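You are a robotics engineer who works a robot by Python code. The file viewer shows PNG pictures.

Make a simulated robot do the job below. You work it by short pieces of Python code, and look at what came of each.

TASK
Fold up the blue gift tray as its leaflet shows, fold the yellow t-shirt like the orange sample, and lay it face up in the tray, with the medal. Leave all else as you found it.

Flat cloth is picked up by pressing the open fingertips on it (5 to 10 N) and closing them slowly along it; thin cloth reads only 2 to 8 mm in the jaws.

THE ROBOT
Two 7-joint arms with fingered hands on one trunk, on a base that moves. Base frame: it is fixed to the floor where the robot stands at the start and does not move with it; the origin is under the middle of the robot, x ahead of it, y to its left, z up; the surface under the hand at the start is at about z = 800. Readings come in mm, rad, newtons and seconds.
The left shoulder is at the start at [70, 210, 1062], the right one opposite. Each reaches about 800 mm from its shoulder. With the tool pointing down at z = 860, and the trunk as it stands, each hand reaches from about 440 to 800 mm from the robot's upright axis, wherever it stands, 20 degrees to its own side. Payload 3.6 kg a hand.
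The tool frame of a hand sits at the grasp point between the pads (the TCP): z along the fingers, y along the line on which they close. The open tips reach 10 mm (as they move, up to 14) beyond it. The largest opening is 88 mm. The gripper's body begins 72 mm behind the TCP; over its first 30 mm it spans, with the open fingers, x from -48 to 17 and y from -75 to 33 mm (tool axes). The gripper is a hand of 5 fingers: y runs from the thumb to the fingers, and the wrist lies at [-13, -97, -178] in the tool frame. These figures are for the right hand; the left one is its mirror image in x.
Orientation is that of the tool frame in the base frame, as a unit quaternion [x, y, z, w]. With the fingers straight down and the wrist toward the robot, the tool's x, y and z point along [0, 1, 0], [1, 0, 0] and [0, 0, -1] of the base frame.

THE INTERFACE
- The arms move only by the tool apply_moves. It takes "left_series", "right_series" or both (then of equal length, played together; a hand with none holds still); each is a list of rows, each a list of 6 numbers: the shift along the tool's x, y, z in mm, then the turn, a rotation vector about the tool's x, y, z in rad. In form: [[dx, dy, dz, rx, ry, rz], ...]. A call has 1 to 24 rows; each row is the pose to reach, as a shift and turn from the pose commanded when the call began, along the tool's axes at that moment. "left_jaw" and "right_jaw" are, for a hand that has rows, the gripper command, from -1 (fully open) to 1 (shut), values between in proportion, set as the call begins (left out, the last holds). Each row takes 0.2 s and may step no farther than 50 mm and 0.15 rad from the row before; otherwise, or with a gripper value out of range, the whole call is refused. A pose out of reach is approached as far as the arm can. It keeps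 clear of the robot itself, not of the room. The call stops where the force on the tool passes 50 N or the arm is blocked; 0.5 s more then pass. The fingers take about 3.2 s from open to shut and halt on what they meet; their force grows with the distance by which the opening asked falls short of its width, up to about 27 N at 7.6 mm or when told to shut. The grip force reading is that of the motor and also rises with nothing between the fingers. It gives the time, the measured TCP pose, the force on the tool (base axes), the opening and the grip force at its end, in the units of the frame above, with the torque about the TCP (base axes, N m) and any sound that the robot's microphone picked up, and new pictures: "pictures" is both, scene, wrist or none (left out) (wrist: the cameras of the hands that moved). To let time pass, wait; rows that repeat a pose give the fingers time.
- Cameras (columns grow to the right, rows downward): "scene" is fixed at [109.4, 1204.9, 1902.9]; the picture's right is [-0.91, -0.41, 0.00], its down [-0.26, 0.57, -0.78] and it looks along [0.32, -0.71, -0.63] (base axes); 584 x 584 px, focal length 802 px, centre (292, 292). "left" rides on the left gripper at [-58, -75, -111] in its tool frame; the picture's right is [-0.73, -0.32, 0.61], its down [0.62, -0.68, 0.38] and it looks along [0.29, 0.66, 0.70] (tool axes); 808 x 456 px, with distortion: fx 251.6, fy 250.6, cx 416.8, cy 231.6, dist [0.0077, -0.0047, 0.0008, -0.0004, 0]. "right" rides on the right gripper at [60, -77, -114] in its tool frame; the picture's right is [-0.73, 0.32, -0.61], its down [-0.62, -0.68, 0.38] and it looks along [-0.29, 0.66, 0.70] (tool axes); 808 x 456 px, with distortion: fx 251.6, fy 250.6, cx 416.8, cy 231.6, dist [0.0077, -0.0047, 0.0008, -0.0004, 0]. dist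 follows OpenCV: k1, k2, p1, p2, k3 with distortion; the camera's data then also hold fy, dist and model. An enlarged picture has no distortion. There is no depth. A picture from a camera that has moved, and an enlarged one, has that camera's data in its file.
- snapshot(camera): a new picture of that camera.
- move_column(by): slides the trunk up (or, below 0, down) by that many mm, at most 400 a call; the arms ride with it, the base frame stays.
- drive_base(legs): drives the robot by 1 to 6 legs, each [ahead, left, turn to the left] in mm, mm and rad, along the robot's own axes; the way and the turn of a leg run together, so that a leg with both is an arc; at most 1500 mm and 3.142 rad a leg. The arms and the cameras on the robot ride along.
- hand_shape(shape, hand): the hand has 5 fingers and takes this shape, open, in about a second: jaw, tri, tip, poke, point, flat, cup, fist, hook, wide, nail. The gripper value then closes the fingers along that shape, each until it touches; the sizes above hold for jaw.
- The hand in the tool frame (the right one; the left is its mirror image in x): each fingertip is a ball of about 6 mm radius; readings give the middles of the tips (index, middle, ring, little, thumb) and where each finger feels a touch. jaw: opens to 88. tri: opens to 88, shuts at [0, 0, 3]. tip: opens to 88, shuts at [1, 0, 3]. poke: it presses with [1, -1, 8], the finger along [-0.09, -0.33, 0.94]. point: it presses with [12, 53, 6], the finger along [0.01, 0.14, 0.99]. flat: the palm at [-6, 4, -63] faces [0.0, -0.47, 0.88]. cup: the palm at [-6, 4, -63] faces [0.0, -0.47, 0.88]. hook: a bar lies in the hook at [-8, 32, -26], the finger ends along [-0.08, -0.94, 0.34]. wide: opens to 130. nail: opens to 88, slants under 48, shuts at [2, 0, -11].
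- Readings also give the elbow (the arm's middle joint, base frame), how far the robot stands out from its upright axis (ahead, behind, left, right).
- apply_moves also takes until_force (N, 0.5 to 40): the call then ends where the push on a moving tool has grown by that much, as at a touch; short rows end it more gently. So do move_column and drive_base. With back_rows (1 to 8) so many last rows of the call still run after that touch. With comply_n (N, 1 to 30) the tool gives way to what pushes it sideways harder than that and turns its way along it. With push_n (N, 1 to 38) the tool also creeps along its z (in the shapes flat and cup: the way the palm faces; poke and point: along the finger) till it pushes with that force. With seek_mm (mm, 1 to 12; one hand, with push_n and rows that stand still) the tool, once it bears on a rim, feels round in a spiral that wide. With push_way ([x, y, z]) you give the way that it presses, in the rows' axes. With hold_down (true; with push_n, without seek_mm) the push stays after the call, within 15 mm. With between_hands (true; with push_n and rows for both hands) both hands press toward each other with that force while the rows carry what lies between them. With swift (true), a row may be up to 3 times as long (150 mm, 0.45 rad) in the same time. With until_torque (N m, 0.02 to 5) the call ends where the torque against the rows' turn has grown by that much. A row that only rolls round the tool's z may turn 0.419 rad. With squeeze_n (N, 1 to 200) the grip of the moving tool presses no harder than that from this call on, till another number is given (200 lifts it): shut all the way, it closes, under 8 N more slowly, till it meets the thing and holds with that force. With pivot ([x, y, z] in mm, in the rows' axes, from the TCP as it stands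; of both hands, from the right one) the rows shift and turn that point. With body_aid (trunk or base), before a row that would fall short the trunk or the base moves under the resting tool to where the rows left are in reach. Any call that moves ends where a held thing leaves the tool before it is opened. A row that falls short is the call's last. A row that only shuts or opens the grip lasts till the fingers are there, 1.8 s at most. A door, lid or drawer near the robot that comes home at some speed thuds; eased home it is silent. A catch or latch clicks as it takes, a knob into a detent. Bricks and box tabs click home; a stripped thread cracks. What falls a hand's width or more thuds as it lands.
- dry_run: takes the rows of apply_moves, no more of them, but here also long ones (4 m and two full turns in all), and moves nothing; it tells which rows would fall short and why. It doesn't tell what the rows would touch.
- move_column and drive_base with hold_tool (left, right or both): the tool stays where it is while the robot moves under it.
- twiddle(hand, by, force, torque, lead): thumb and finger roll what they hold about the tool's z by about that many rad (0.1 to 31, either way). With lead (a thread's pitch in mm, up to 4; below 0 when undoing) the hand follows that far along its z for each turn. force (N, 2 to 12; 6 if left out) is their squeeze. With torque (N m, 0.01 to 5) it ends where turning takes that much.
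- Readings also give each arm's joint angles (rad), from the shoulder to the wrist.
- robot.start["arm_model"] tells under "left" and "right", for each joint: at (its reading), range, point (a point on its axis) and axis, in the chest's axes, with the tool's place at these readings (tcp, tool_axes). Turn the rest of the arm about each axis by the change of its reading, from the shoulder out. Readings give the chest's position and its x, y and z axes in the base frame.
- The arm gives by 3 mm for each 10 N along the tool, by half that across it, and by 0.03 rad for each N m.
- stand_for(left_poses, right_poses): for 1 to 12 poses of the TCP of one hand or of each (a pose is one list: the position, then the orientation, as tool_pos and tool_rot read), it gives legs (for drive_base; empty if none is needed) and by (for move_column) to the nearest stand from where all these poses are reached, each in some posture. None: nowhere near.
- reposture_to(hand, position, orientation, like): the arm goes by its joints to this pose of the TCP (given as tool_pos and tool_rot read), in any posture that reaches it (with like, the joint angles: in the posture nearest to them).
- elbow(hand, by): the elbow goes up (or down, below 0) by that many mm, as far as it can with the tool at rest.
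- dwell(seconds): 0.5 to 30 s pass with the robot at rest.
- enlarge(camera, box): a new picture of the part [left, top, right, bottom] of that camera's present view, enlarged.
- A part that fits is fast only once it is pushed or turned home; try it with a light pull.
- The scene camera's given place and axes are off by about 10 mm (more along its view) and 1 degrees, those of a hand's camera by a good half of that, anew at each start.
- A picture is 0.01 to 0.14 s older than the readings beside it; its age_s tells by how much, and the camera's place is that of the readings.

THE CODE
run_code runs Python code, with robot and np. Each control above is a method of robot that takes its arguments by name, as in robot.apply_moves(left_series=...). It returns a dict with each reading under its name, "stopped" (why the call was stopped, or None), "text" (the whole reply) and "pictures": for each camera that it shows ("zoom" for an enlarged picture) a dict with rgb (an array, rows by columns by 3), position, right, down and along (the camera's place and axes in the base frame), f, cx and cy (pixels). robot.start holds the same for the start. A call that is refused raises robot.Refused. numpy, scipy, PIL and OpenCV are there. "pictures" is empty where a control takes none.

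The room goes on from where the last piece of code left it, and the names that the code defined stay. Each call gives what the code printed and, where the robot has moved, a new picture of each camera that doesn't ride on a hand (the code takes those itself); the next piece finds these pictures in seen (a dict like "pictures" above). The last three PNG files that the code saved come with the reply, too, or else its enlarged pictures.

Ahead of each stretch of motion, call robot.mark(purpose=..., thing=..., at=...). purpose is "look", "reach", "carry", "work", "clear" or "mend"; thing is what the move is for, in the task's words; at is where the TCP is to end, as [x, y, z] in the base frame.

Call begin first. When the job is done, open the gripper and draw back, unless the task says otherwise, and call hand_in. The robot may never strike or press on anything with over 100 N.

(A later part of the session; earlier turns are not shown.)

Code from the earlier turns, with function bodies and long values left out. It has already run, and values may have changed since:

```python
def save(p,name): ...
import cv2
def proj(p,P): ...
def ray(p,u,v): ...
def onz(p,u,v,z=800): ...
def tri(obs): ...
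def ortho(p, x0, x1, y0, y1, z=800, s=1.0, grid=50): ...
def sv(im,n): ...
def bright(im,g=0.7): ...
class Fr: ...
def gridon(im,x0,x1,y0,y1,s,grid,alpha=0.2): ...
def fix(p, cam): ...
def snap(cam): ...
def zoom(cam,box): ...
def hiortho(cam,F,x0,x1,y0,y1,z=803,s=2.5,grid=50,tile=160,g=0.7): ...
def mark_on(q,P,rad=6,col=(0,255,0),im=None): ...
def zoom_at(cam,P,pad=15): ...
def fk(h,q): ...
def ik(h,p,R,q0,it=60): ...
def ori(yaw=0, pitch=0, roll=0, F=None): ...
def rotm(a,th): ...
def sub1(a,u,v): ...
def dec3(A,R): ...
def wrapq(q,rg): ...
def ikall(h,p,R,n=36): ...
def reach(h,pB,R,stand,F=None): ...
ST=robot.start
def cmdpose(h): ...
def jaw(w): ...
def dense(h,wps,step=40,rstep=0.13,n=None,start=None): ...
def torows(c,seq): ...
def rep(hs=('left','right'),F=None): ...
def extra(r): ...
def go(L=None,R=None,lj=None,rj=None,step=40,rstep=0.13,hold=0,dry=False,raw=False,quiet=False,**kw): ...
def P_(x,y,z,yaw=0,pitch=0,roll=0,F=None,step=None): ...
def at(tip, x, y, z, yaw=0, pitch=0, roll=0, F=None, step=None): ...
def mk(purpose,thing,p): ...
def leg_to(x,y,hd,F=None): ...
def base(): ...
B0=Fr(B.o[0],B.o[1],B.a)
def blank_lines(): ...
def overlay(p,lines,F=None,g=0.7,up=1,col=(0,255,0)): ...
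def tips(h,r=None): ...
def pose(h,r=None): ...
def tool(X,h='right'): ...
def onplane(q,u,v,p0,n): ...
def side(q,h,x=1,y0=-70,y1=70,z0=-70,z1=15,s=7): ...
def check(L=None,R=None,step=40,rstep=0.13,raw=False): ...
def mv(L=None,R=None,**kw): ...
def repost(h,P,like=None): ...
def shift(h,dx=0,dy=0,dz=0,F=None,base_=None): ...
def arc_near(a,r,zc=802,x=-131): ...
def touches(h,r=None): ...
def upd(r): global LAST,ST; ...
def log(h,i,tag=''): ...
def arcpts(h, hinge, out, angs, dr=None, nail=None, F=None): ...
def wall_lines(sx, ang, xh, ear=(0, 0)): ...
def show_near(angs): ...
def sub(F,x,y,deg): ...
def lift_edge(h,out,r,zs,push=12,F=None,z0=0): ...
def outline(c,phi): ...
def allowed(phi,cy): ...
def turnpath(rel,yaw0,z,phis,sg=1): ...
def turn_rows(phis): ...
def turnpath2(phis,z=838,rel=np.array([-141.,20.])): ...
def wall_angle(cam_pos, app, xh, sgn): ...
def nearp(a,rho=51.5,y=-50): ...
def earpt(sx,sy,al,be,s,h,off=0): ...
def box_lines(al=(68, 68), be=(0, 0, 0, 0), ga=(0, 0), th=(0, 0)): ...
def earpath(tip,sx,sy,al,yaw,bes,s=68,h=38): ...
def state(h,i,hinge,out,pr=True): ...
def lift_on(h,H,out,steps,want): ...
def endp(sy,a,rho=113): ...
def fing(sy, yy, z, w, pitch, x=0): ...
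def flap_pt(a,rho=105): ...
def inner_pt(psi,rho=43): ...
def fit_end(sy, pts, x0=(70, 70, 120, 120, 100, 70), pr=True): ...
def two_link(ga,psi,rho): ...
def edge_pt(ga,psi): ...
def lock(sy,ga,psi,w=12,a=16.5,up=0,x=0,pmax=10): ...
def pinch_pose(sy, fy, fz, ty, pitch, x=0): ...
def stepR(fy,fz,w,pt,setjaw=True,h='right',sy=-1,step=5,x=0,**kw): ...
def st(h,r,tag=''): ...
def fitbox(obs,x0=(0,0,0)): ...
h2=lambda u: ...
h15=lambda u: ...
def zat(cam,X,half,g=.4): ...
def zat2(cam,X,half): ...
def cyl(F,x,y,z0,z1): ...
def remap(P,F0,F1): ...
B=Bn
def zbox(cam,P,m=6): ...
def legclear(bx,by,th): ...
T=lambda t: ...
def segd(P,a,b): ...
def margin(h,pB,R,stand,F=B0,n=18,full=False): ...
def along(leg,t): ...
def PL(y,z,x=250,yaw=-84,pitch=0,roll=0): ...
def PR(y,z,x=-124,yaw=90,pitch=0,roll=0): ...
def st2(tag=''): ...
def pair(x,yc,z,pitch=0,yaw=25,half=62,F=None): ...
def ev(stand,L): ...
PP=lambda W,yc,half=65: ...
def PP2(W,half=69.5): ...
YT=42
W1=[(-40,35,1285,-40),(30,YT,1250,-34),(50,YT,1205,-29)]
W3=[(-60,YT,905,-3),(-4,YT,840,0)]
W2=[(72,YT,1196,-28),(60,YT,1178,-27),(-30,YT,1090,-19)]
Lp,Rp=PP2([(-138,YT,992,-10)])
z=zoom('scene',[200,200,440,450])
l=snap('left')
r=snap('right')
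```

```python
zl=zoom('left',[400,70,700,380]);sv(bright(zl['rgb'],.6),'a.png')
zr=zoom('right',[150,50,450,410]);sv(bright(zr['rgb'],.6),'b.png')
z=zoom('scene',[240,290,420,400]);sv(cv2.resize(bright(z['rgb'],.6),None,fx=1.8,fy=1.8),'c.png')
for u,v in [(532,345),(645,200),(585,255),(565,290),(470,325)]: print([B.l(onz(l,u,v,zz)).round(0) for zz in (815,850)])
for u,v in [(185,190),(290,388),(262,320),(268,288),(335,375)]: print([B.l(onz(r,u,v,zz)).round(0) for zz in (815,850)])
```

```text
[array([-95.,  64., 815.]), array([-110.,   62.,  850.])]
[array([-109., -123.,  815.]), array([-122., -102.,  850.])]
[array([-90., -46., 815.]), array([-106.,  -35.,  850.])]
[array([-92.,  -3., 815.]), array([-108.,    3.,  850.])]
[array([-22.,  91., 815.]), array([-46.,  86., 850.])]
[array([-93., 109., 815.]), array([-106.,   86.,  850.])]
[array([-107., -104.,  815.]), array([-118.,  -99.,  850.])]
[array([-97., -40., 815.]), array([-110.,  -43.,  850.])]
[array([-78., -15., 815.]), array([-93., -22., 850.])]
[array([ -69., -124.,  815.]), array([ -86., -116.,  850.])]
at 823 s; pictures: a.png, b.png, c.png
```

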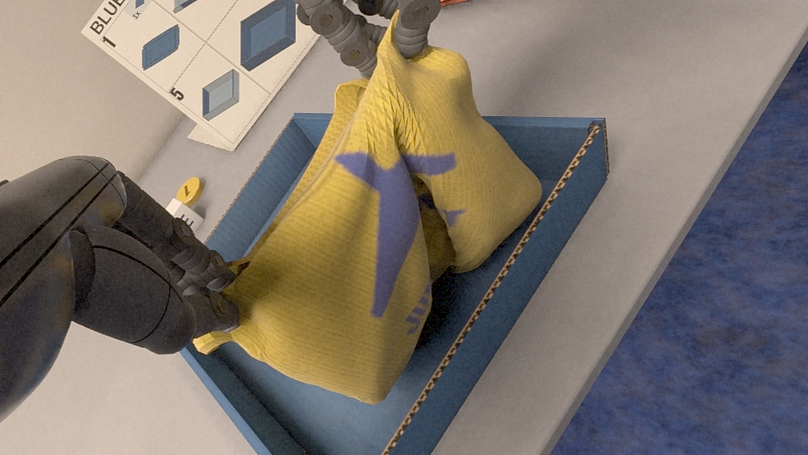

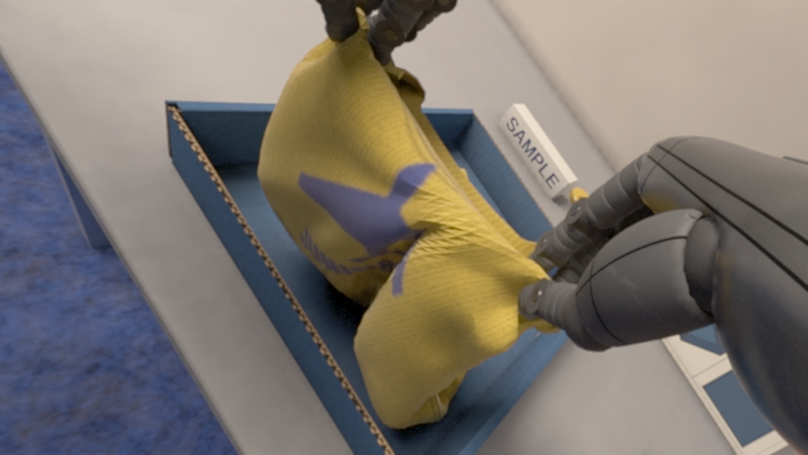

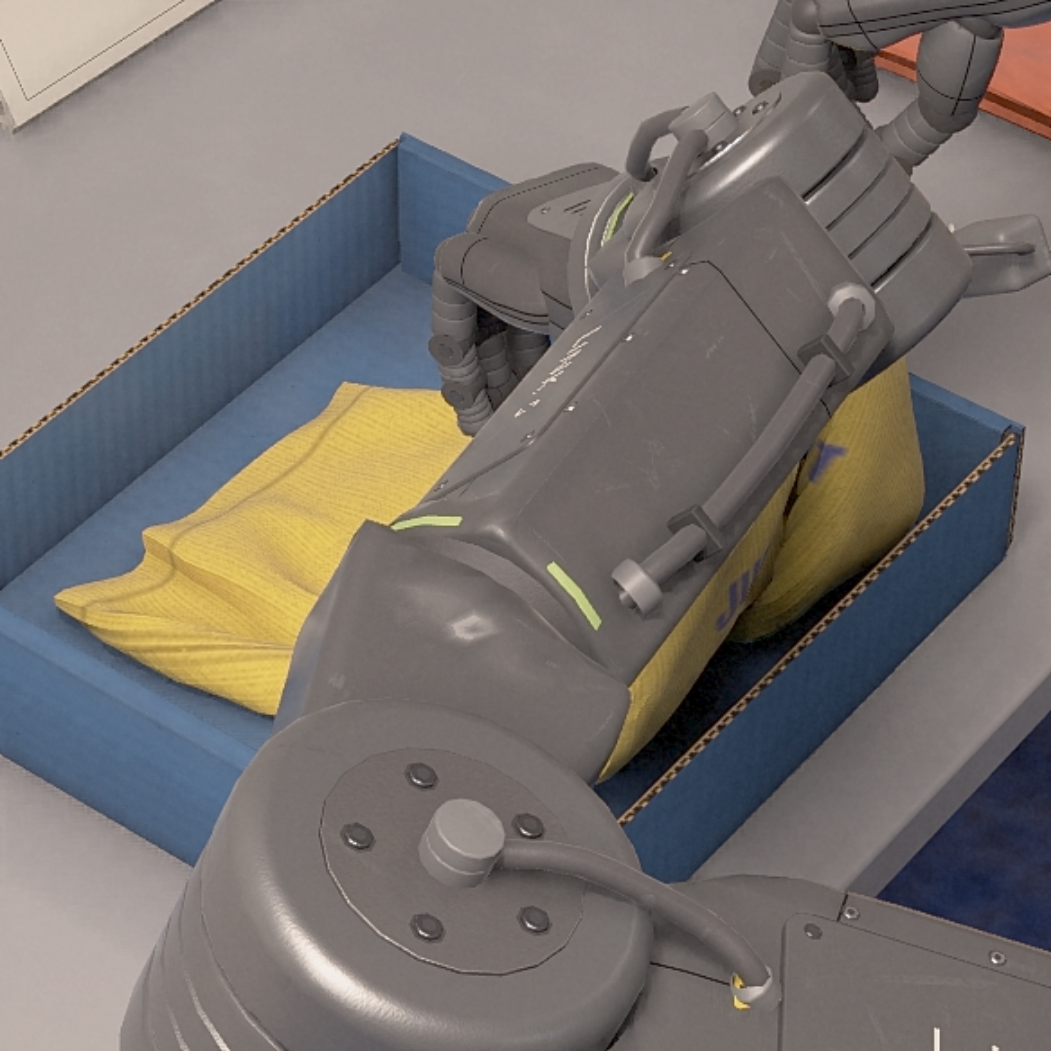

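```python
mk('work','yellow t-shirt',pair(0,YT,840)[0])
Lp,Rp=PP2([(-95,YT,965,-6),(-40,YT,905,-2),(2,YT,845,0)]);r=mv(L=Lp,R=Rp,step=13,quiet=True);st2()
z=zoom('scene',[215,270,425,440]);sv(cv2.resize(bright(z['rgb'],.6),None,fx=1.8,fy=1.8),'c.png')
l=snap('left');r=snap('right');sv(bright(l['rgb'],.6),'a.png');sv(bright(r['rgb'],.6),'b.png')
```

```text
l tcp [  1.9 112.  845.6] w 0.0 g 27.3 F [ 0.6 -1.3  0.1] []
 r tcp [  2.3 -26.9 845.2] w 0.0 g 26.8 F [ 0.2  2.  -0.3] []
None []
at 828 s; pictures: scene, c.png, a.png, b.png
```

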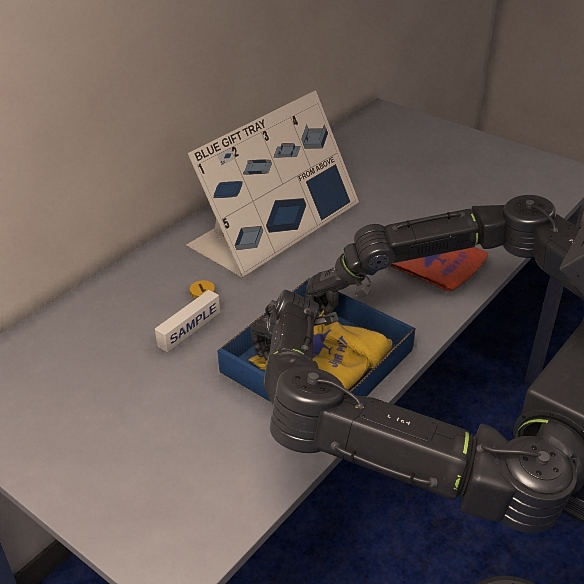

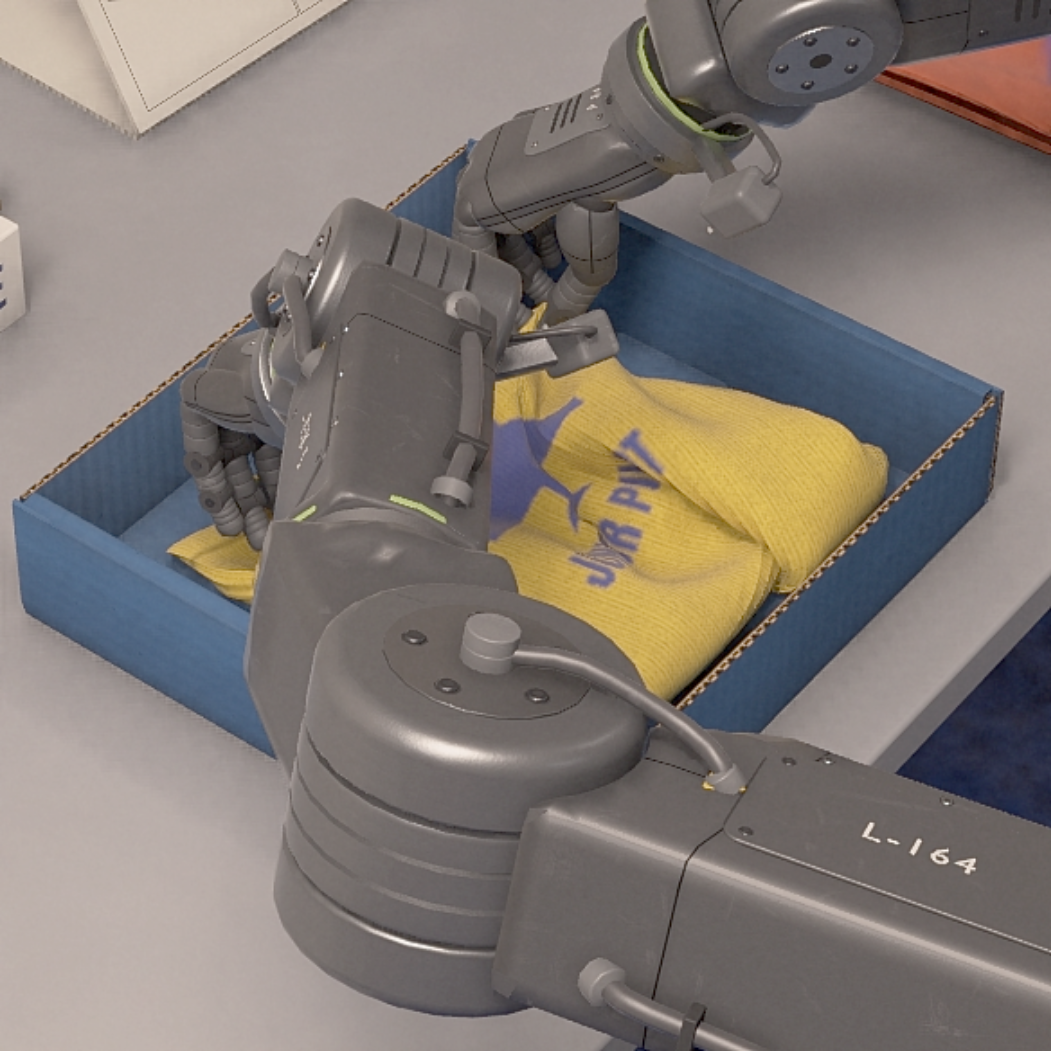

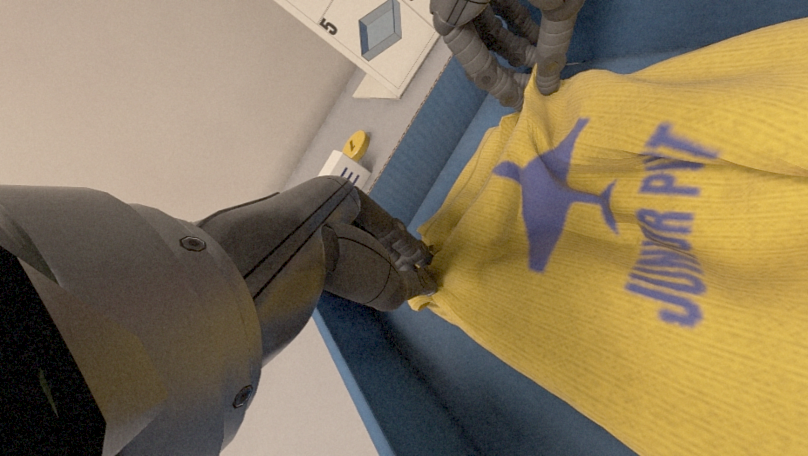

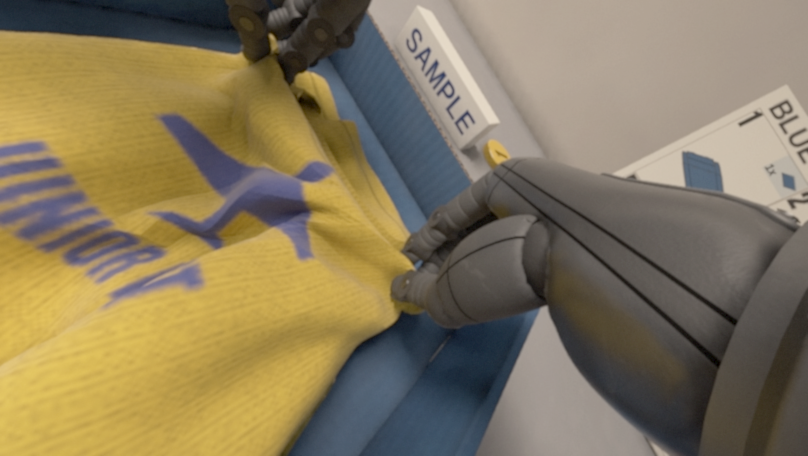

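```python
sv(hiortho('left',B,-140,140,-150,150,z=832,s=2.5,tile=140),'a.png')
sv(hiortho('right',B,-140,140,-150,150,z=832,s=2.5,tile=140),'b.png')
sv(hiortho('scene',B,-140,140,-150,150,z=832,s=2.5,tile=140),'c.png')
```

```text
at 828 s; pictures: a.png, b.png, c.png
```

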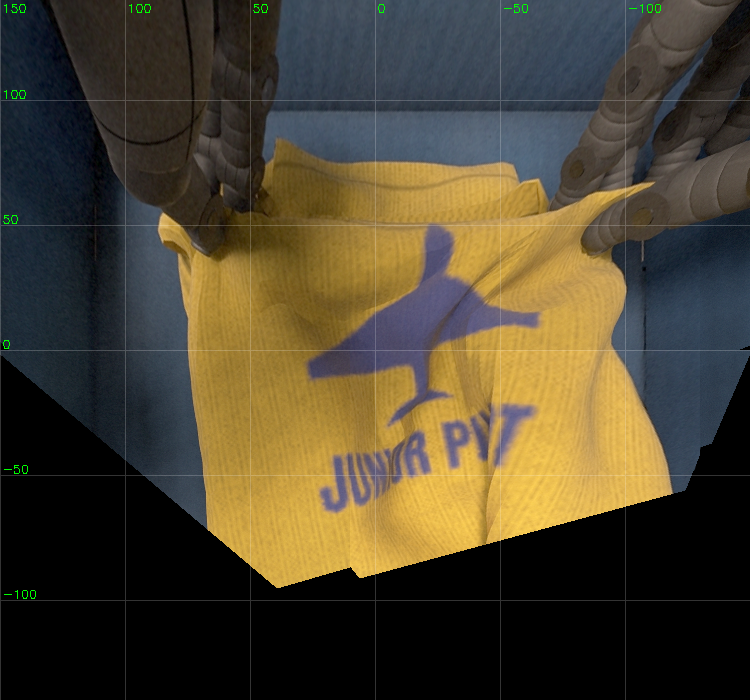

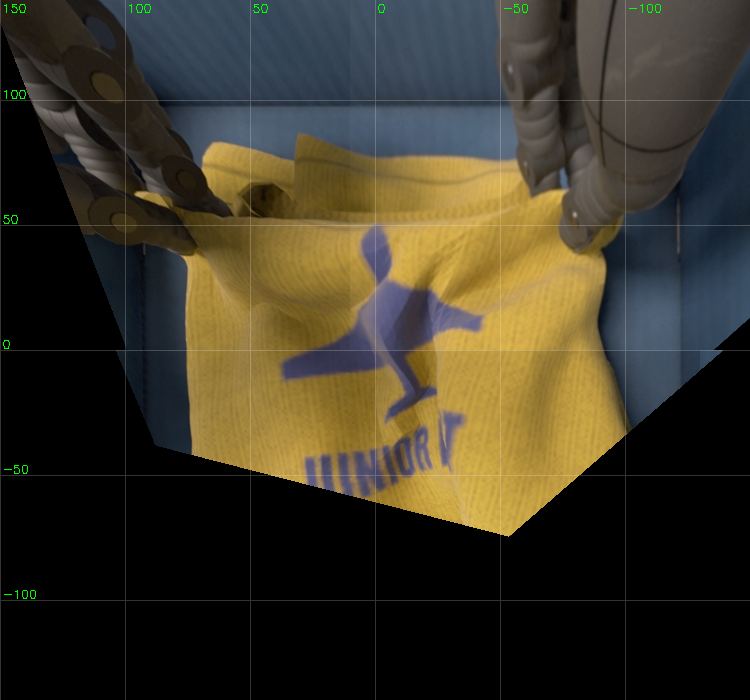

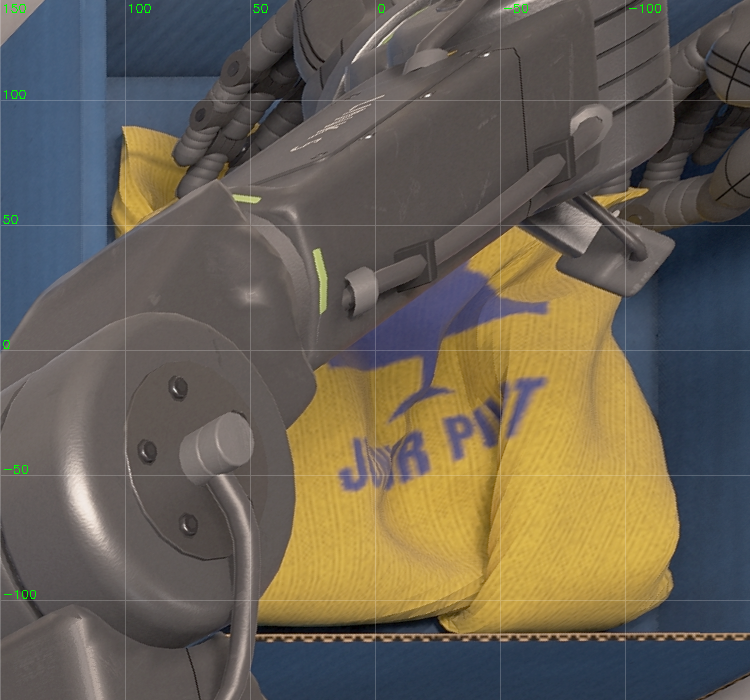

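```python
def PP3(W,half=69.5): return [pair(x,y,z,pt,yaw=yw,half=half)[0] for x,y,z,pt,yw in W],[pair(x,y,z,pt,yaw=yw,half=half)[1] for x,y,z,pt,yw in W]
W=[(-35,YT,915,-3,27),(-70,YT,1010,-10,35),(-50,YT,1150,-20,45),(-20,YT,1285,-30,52)]
Lp,Rp=PP3(W);print(check(L=Lp,R=Rp))
mk('mend','yellow t-shirt',Lp[-1])
r=mv(L=Lp,R=Rp,step=24,hold=3,quiet=True);st2()
z=zoom('scene',[200,80,500,420]);sv(cv2.resize(bright(z['rgb'],.6),None,fx=1.8,fy=1.8),'c.png')
l=snap('left');r=snap('right');sv(bright(l['rgb'],.6),'a.png');sv(bright(r['rgb'],.6),'b.png')
```

```text
(True, 'every row is in reach')
 l tcp [ -18.   110.  1284.8] w 0.0 g 26.7 F [ 0.2 -0.1  0.4] []
 r tcp [ -19.2  -26.3 1285. ] w 0.0 g 26.8 F [ 1.   0.6 -0.7] []
None []
at 834 s; pictures: scene, c.png, a.png, b.png
```

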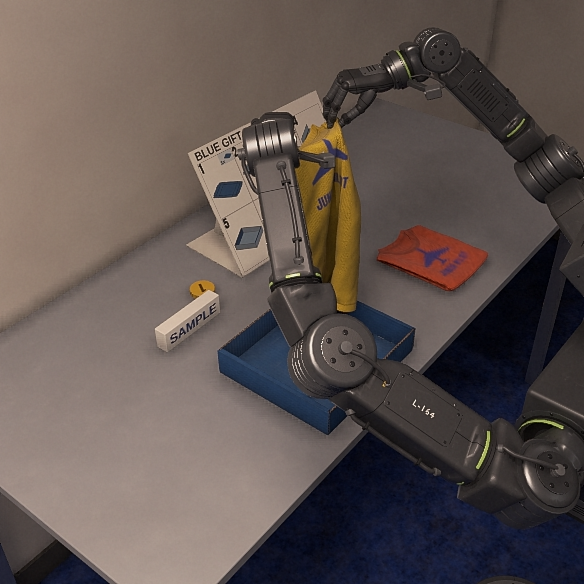

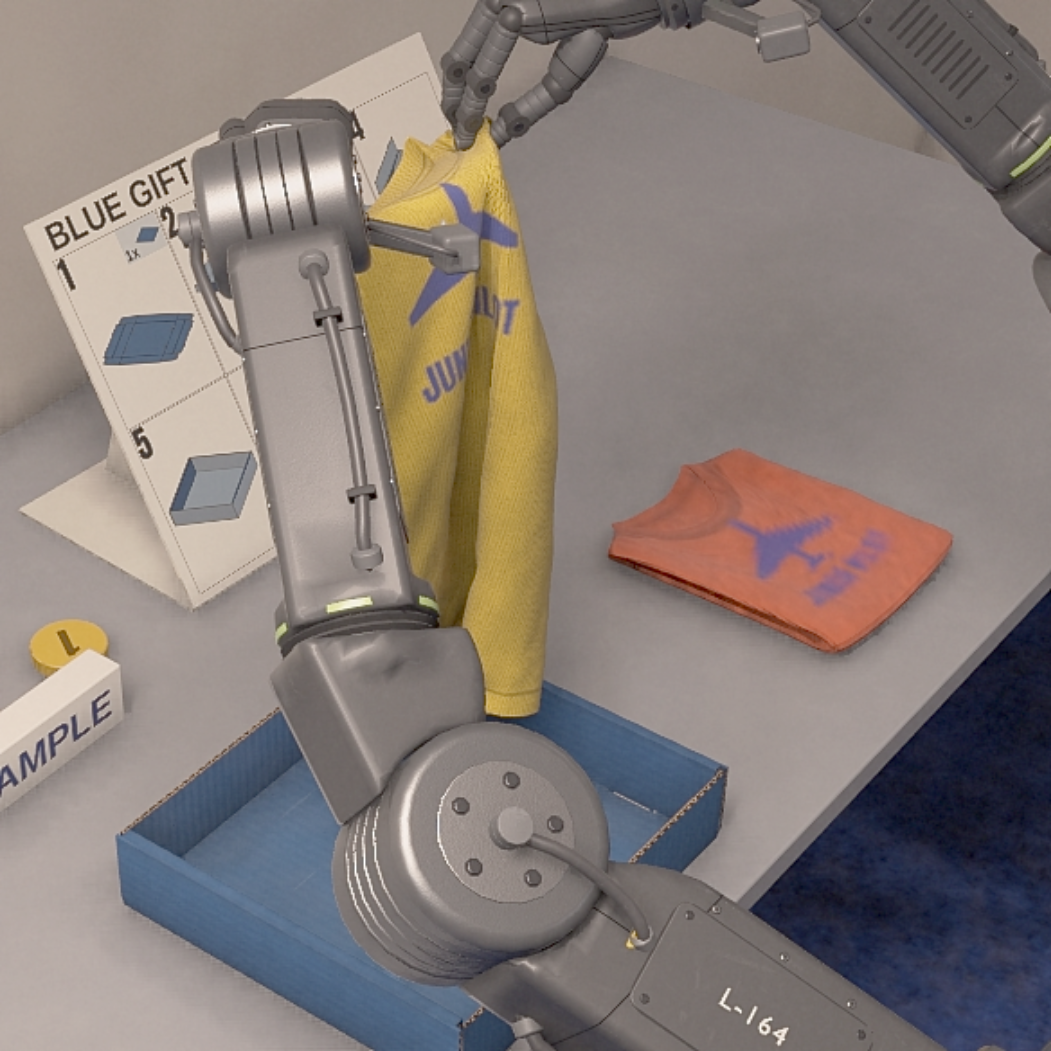

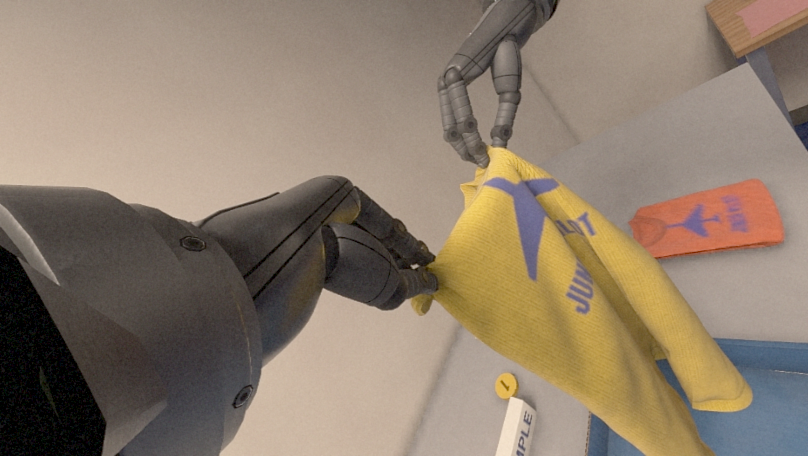

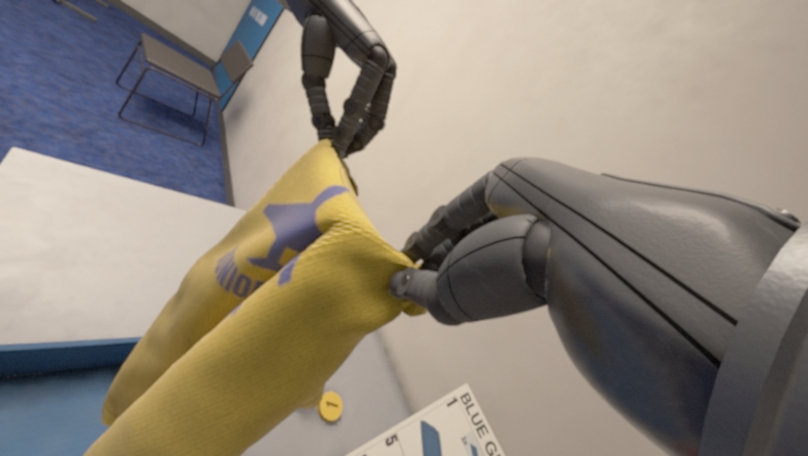

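```python
mk('mend','yellow t-shirt',pair(222,-715,825)[0])
# keep the hands at the same place on the robot during the drive; they end near x=+100
r=upd(robot.drive_base(legs=[leg_to(-522,-668,0,B0)]));print(r['stopped']);print(B0.l([*ST['robot x, y, heading'][:2],0]).round(0),np.degrees(ST['robot x, y, heading'][2]-B0.a));st2()
YC=-715
W1=[(-95,YC,1225,-26,48)];W2=[(-105,YC,1196,-25,46),(-85,YC,1172,-25,45),(70,YC,1005,-22,35),(200,YC,865,-20,27),(232,YC,828,-18,25)]
Lp,Rp=PP3(W1+W2,half=68);print(check(L=Lp,R=Rp))
```

```text
None
[-514. -680.    0.] 0.4214460814037635
 l tcp [ 107.  -634.6 1284.6] w 0.0 g 26.8 F [-0.2  0.1 -0.4] []
 r tcp [ 108.4 -771.  1284.6] w 0.0 g 26.9 F [ 0.9  0.4 -0.5] []
None []
(True, 'every row is in reach')
at 839 s; pictures: scene
```

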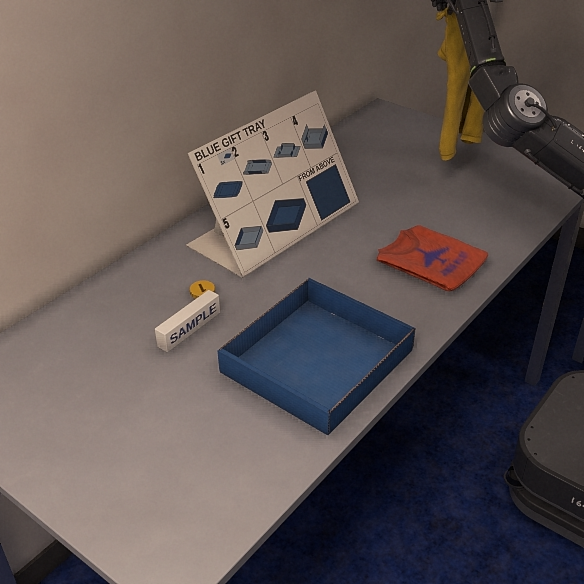

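```python
W1=[(-110,YC,1225,-22,50)];W2=[(-128,YC,1194,-20,50),(-105,YC,1172,-20,48),(60,YC,1010,-20,36),(200,YC,866,-20,27),(236,YC,828,-18,25)]
Lp,Rp=PP3(W1+W2,half=68);ok,t=check(L=Lp,R=Rp);print(ok,t)
if ok:
    Lp,Rp=PP3(W1,half=68);go(L=Lp,R=Rp,step=20,hold=2,quiet=True)
    Lp,Rp=PP3(W2,half=68);go(L=Lp,R=Rp,step=16,quiet=True);st2()
z=zoom('scene',[350,100,570,250]);sv(cv2.resize(bright(z['rgb'],.6),None,fx=1.8,fy=1.8),'c.png')
l=snap('left');r=snap('right');sv(bright(l['rgb'],.6),'a.png');sv(bright(r['rgb'],.6),'b.png')
```

```text
True every row is in reach
 l tcp [ 236.7 -651.4  828. ] w 0.0 g 27.1 F [0.4 0.6 0.2] []
 r tcp [ 235.7 -784.2  827.3] w 0.0 g 26.4 F [0.7 0.4 1.2] []
None []
at 853 s; pictures: scene, c.png, a.png, b.png
```

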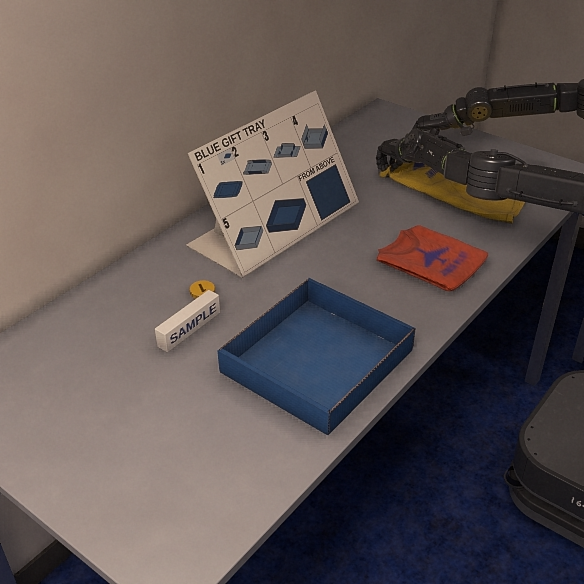

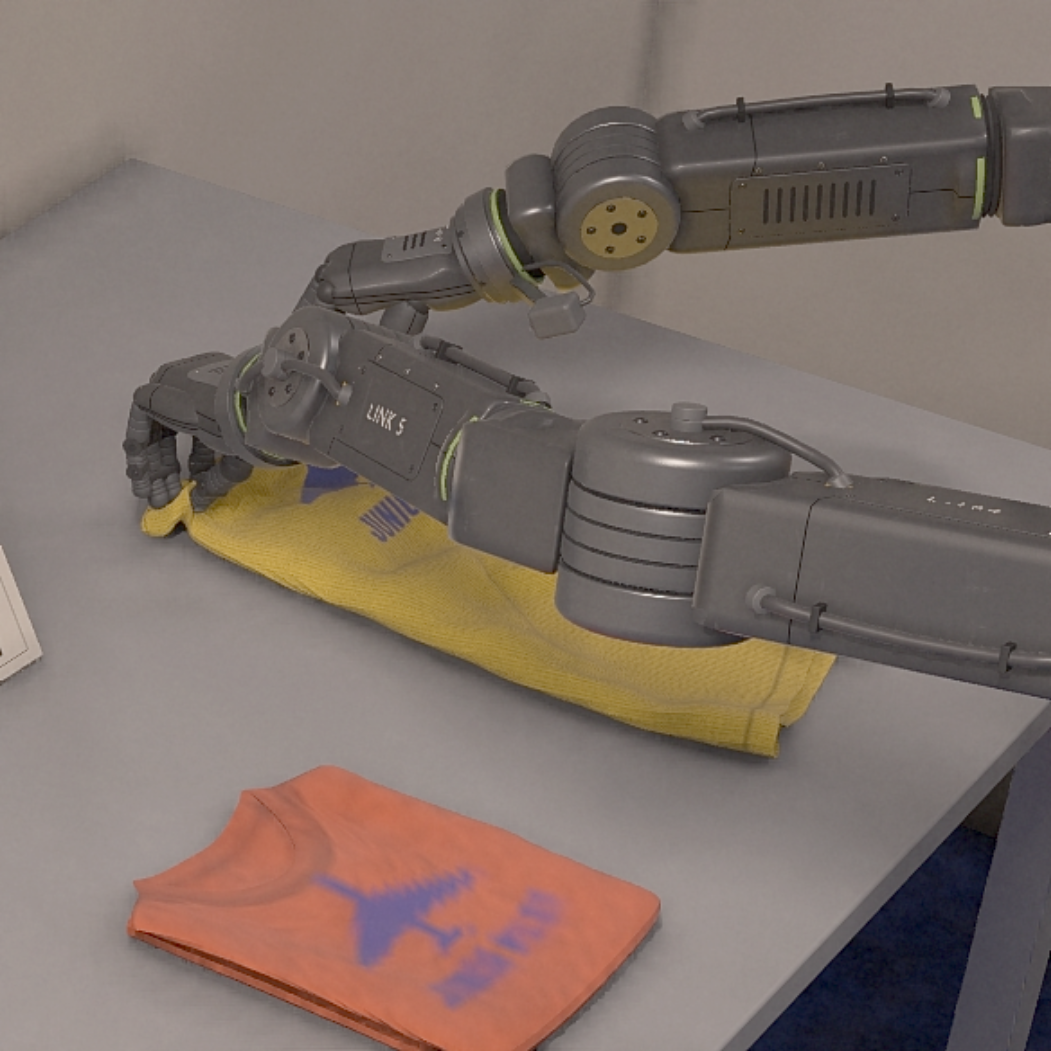

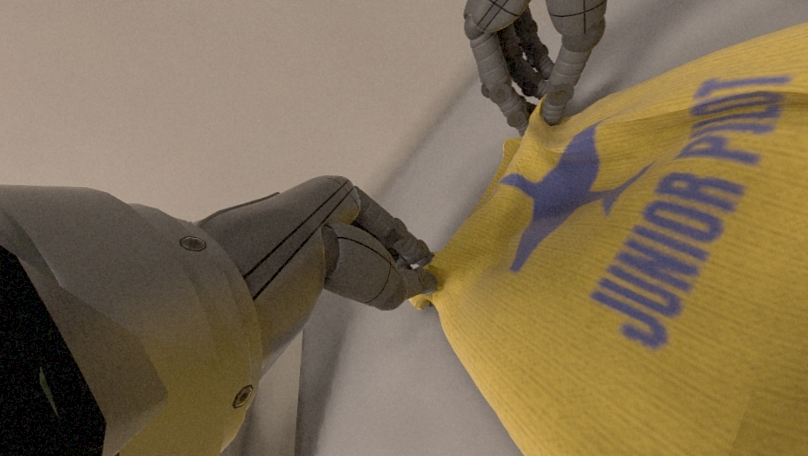

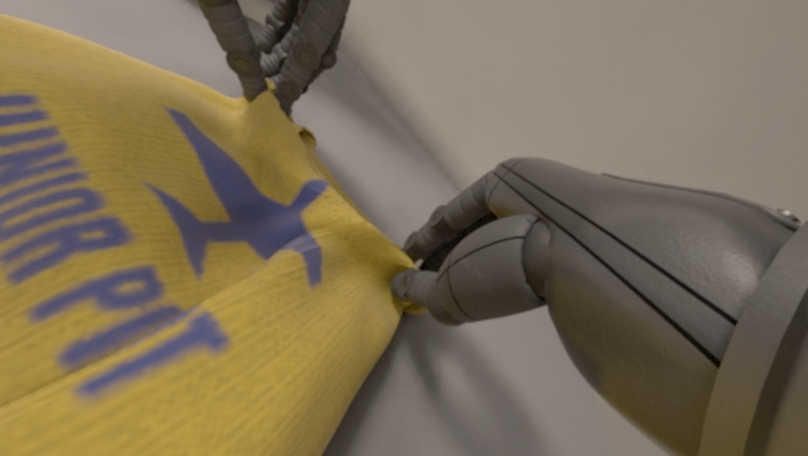

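```python
mk('clear','yellow t-shirt',PL(-650,950,x=160))
seq=[(238,826,-18),(241,824,-17),(245,823,-16),(249,824,-15),(252,828,-15),(253,838,-15),(250,858,-15)]
Lp=[pair(x,YC-2,z,pt,half=67)[0] for x,z,pt in seq];Rp=[pair(x,YC-2,z,pt,half=67)[1] for x,z,pt in seq]
Lp+=dense('left',[P_(215,-645,915,-40,-8,F=B0),P_(130,-660,960,-70,0,F=B0)],n=9,start=Lp[-1]);Rp+=dense('right',[P_(170,-810,915,35,-8,F=B0),P_(-60,-850,960,62,0,F=B0)],n=9,start=Rp[-1])
r=mv(L=Lp,R=Rp,raw=True,lj=jaw(44),rj=jaw(44),quiet=True);st2('up')
sv(hiortho('left',B0,-190,330,-870,-560,z=815,s=1.8,tile=175),'a.png')
sv(hiortho('right',B0,-190,330,-870,-560,z=815,s=1.8,tile=175),'b.png')
z=zoom('scene',[350,100,570,250]);sv(cv2.resize(bright(z['rgb'],.6),None,fx=1.8,fy=1.8),'c.png')
```

```text
up l tcp [ 129.4 -660.2  960.5] w 43.9 g 0.0 F [-0.1  0.6 -0.5] []
up r tcp [ -60.  -849.8  960.8] w 44.2 g 0.0 F [ 1.  -0.6  0.2] []
None []
at 856 s; pictures: scene, a.png, b.png, c.png
```

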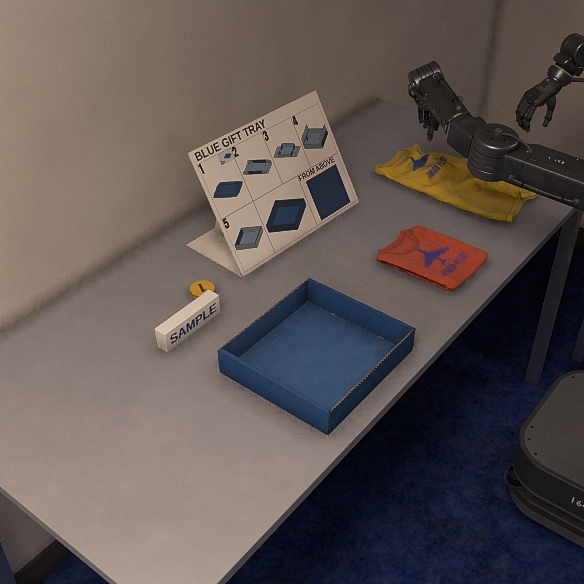

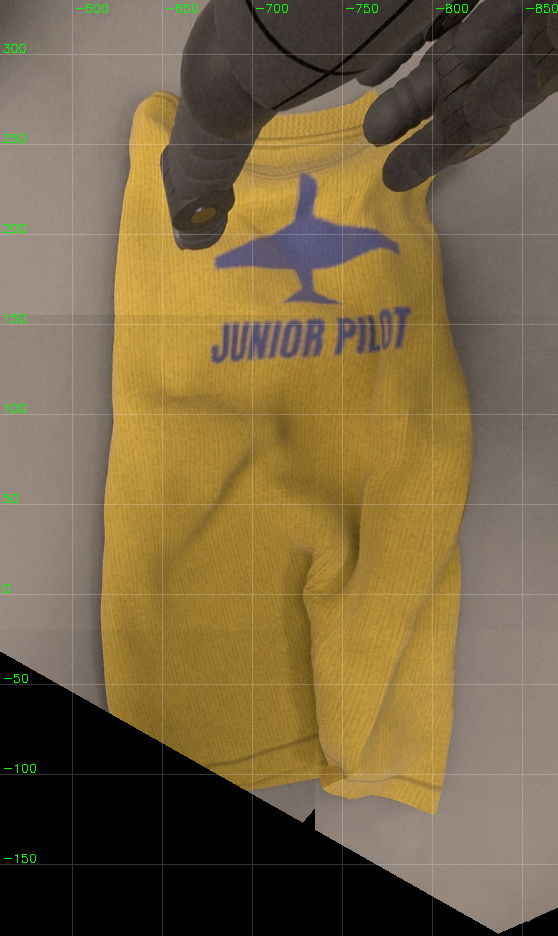

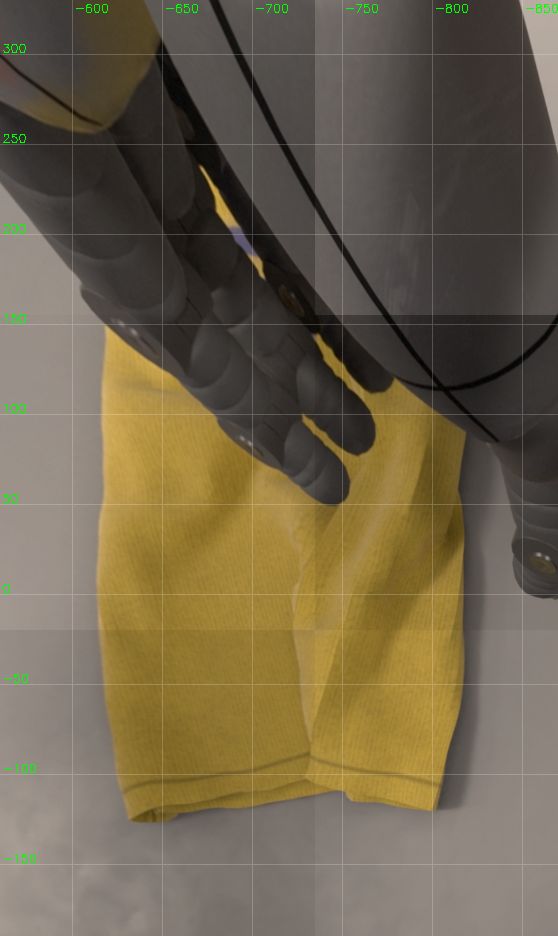

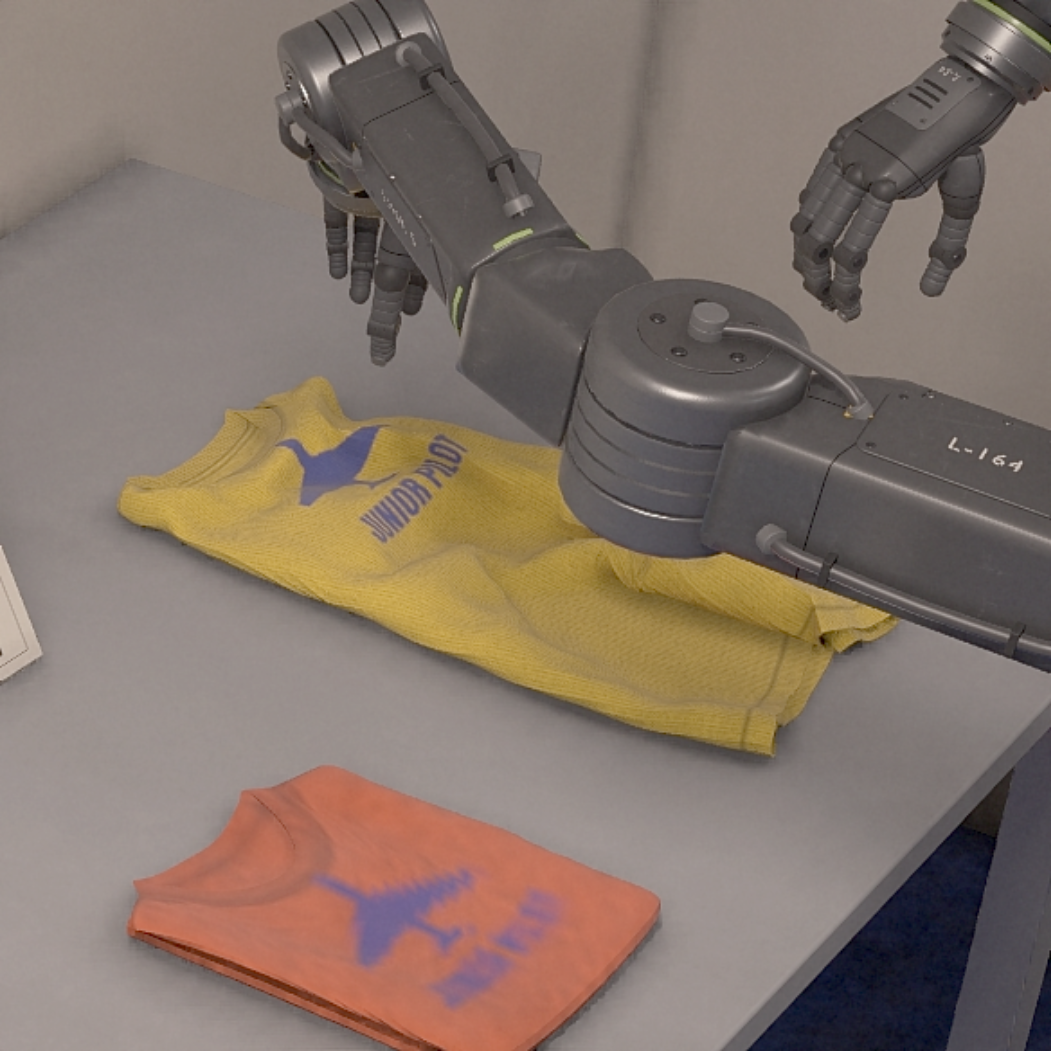

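```python
zr=zbox('right',B0.w(np.array([[-135,-620,800],[-135,-815,800],[-85,-620,825],[-85,-815,835]])),4);sv(bright(zr['rgb'],.55),'a.png')
z=zoom('scene',[492,180,552,230]);sv(cv2.resize(bright(z['rgb'],.55),None,fx=1.6,fy=1.6,interpolation=cv2.INTER_CUBIC),'b.png')
zl=zbox('left',B0.w(np.array([[-135,-690,800],[-135,-815,800],[30,-690,825],[30,-815,835]])),4);sv(bright(zl['rgb'],.55),'c.png')
print(B0.l(zr['position']).round(0))
```

```text
[-138. -887. 1065.]
at 856 s; pictures: a.png, b.png, c.png
```

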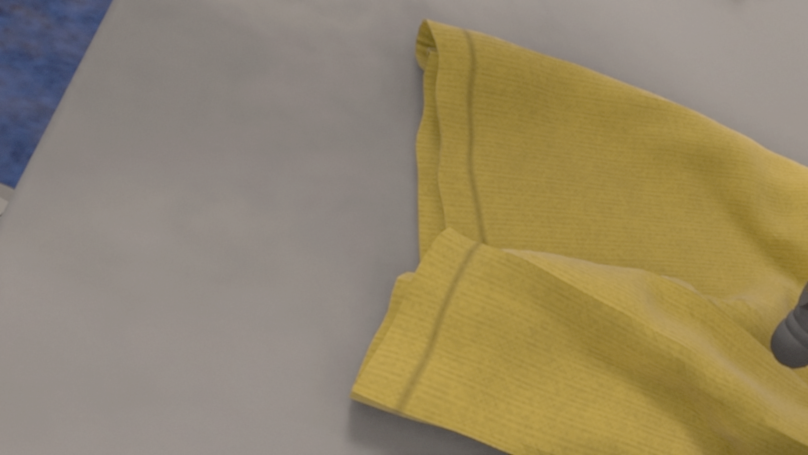

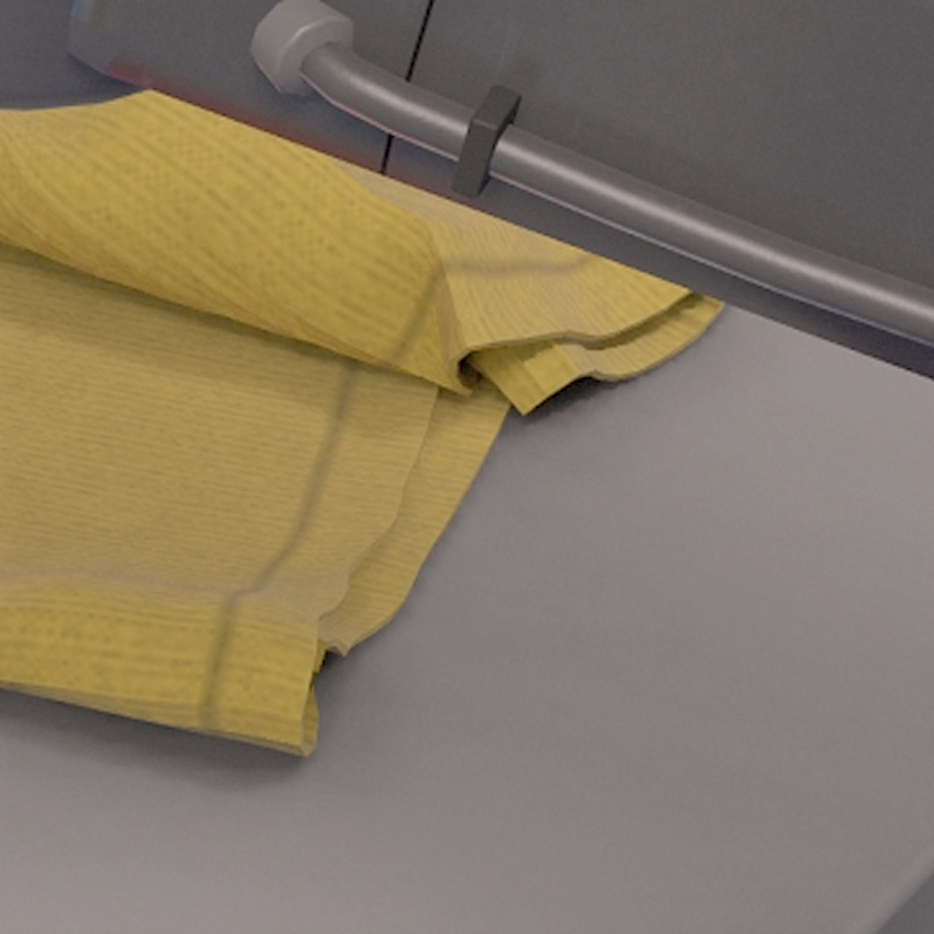

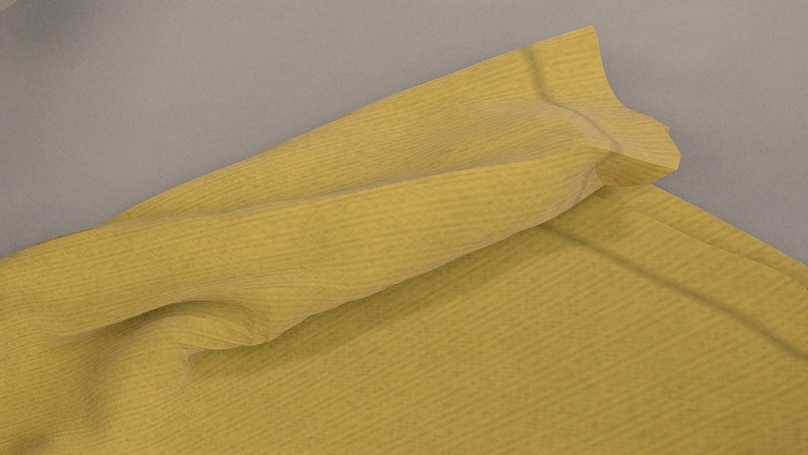

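```python
for stand in ([-388,-622,-38,1066],[-388,-622,-38,1130]):
    print(stand,round(legclear(*stand[:3])),[round(float(margin(h,[x,y,z],ori(yw,0,0,B0),stand,n=36,full=True)[0]),2) for y,z in [(-850,1030),(-625,815),(-640,970)] for h,x,yw in (('right',-128,90),('left',245,-84))])
mk('mend','yellow t-shirt',PL(-647,817,x=245))
r=upd(robot.drive_base(legs=[leg_to(-388,-615,-37,B0)],hold_tool='both'));print(r['stopped']);print(B0.l([*ST['robot x, y, heading'][:2],0]).round(0),np.degrees(ST['robot x, y, heading'][2]-B0.a));rep(F=B0)
Lp=[PL(-655,905,x=215,yaw=-80)];Rp=[PR(-730,905,x=-90,yaw=84)]
mv(L=Lp,R=Rp,step=30,quiet=True)
sv(hiortho('left',B0,100,330,-850,-580,z=815,s=3,tile=130),'a.png')
sv(hiortho('right',B0,-170,60,-850,-580,z=810,s=3,tile=130),'b.png')
```

```text
[-388, -622, -38, 1066] 90 [0.2, 0.41, 0.43, 0.58, 0.48, 0.45]
[-388, -622, -38, 1130] 90 [0.31, 0.46, 0.44, 0.66, 0.47, 0.41]
None
[-389. -616.    0.] -36.935402161125914
L tcp [ 130.5 -660.4  960.8] y [ 0.35 -0.94 -0.  ] z [-0.01  0.   -1.  ] F [ 1.2 -0.3 -0.4] w 43.9 g 0.1 q [ 1.8   1.44 -1.55  2.18  1.62 -1.12  0.19]
R tcp [ -58.1 -849.   961.4] y [ 0.47  0.88 -0.  ] z [-0.  0. -1.] F [ 0.8 -0.3 -0.2] w 44.2 g 0.1 q [ 1.64  0.59 -1.41  1.94  1.94 -1.14 -0.4 ]
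at 864 s; pictures: scene, a.png, b.png
```

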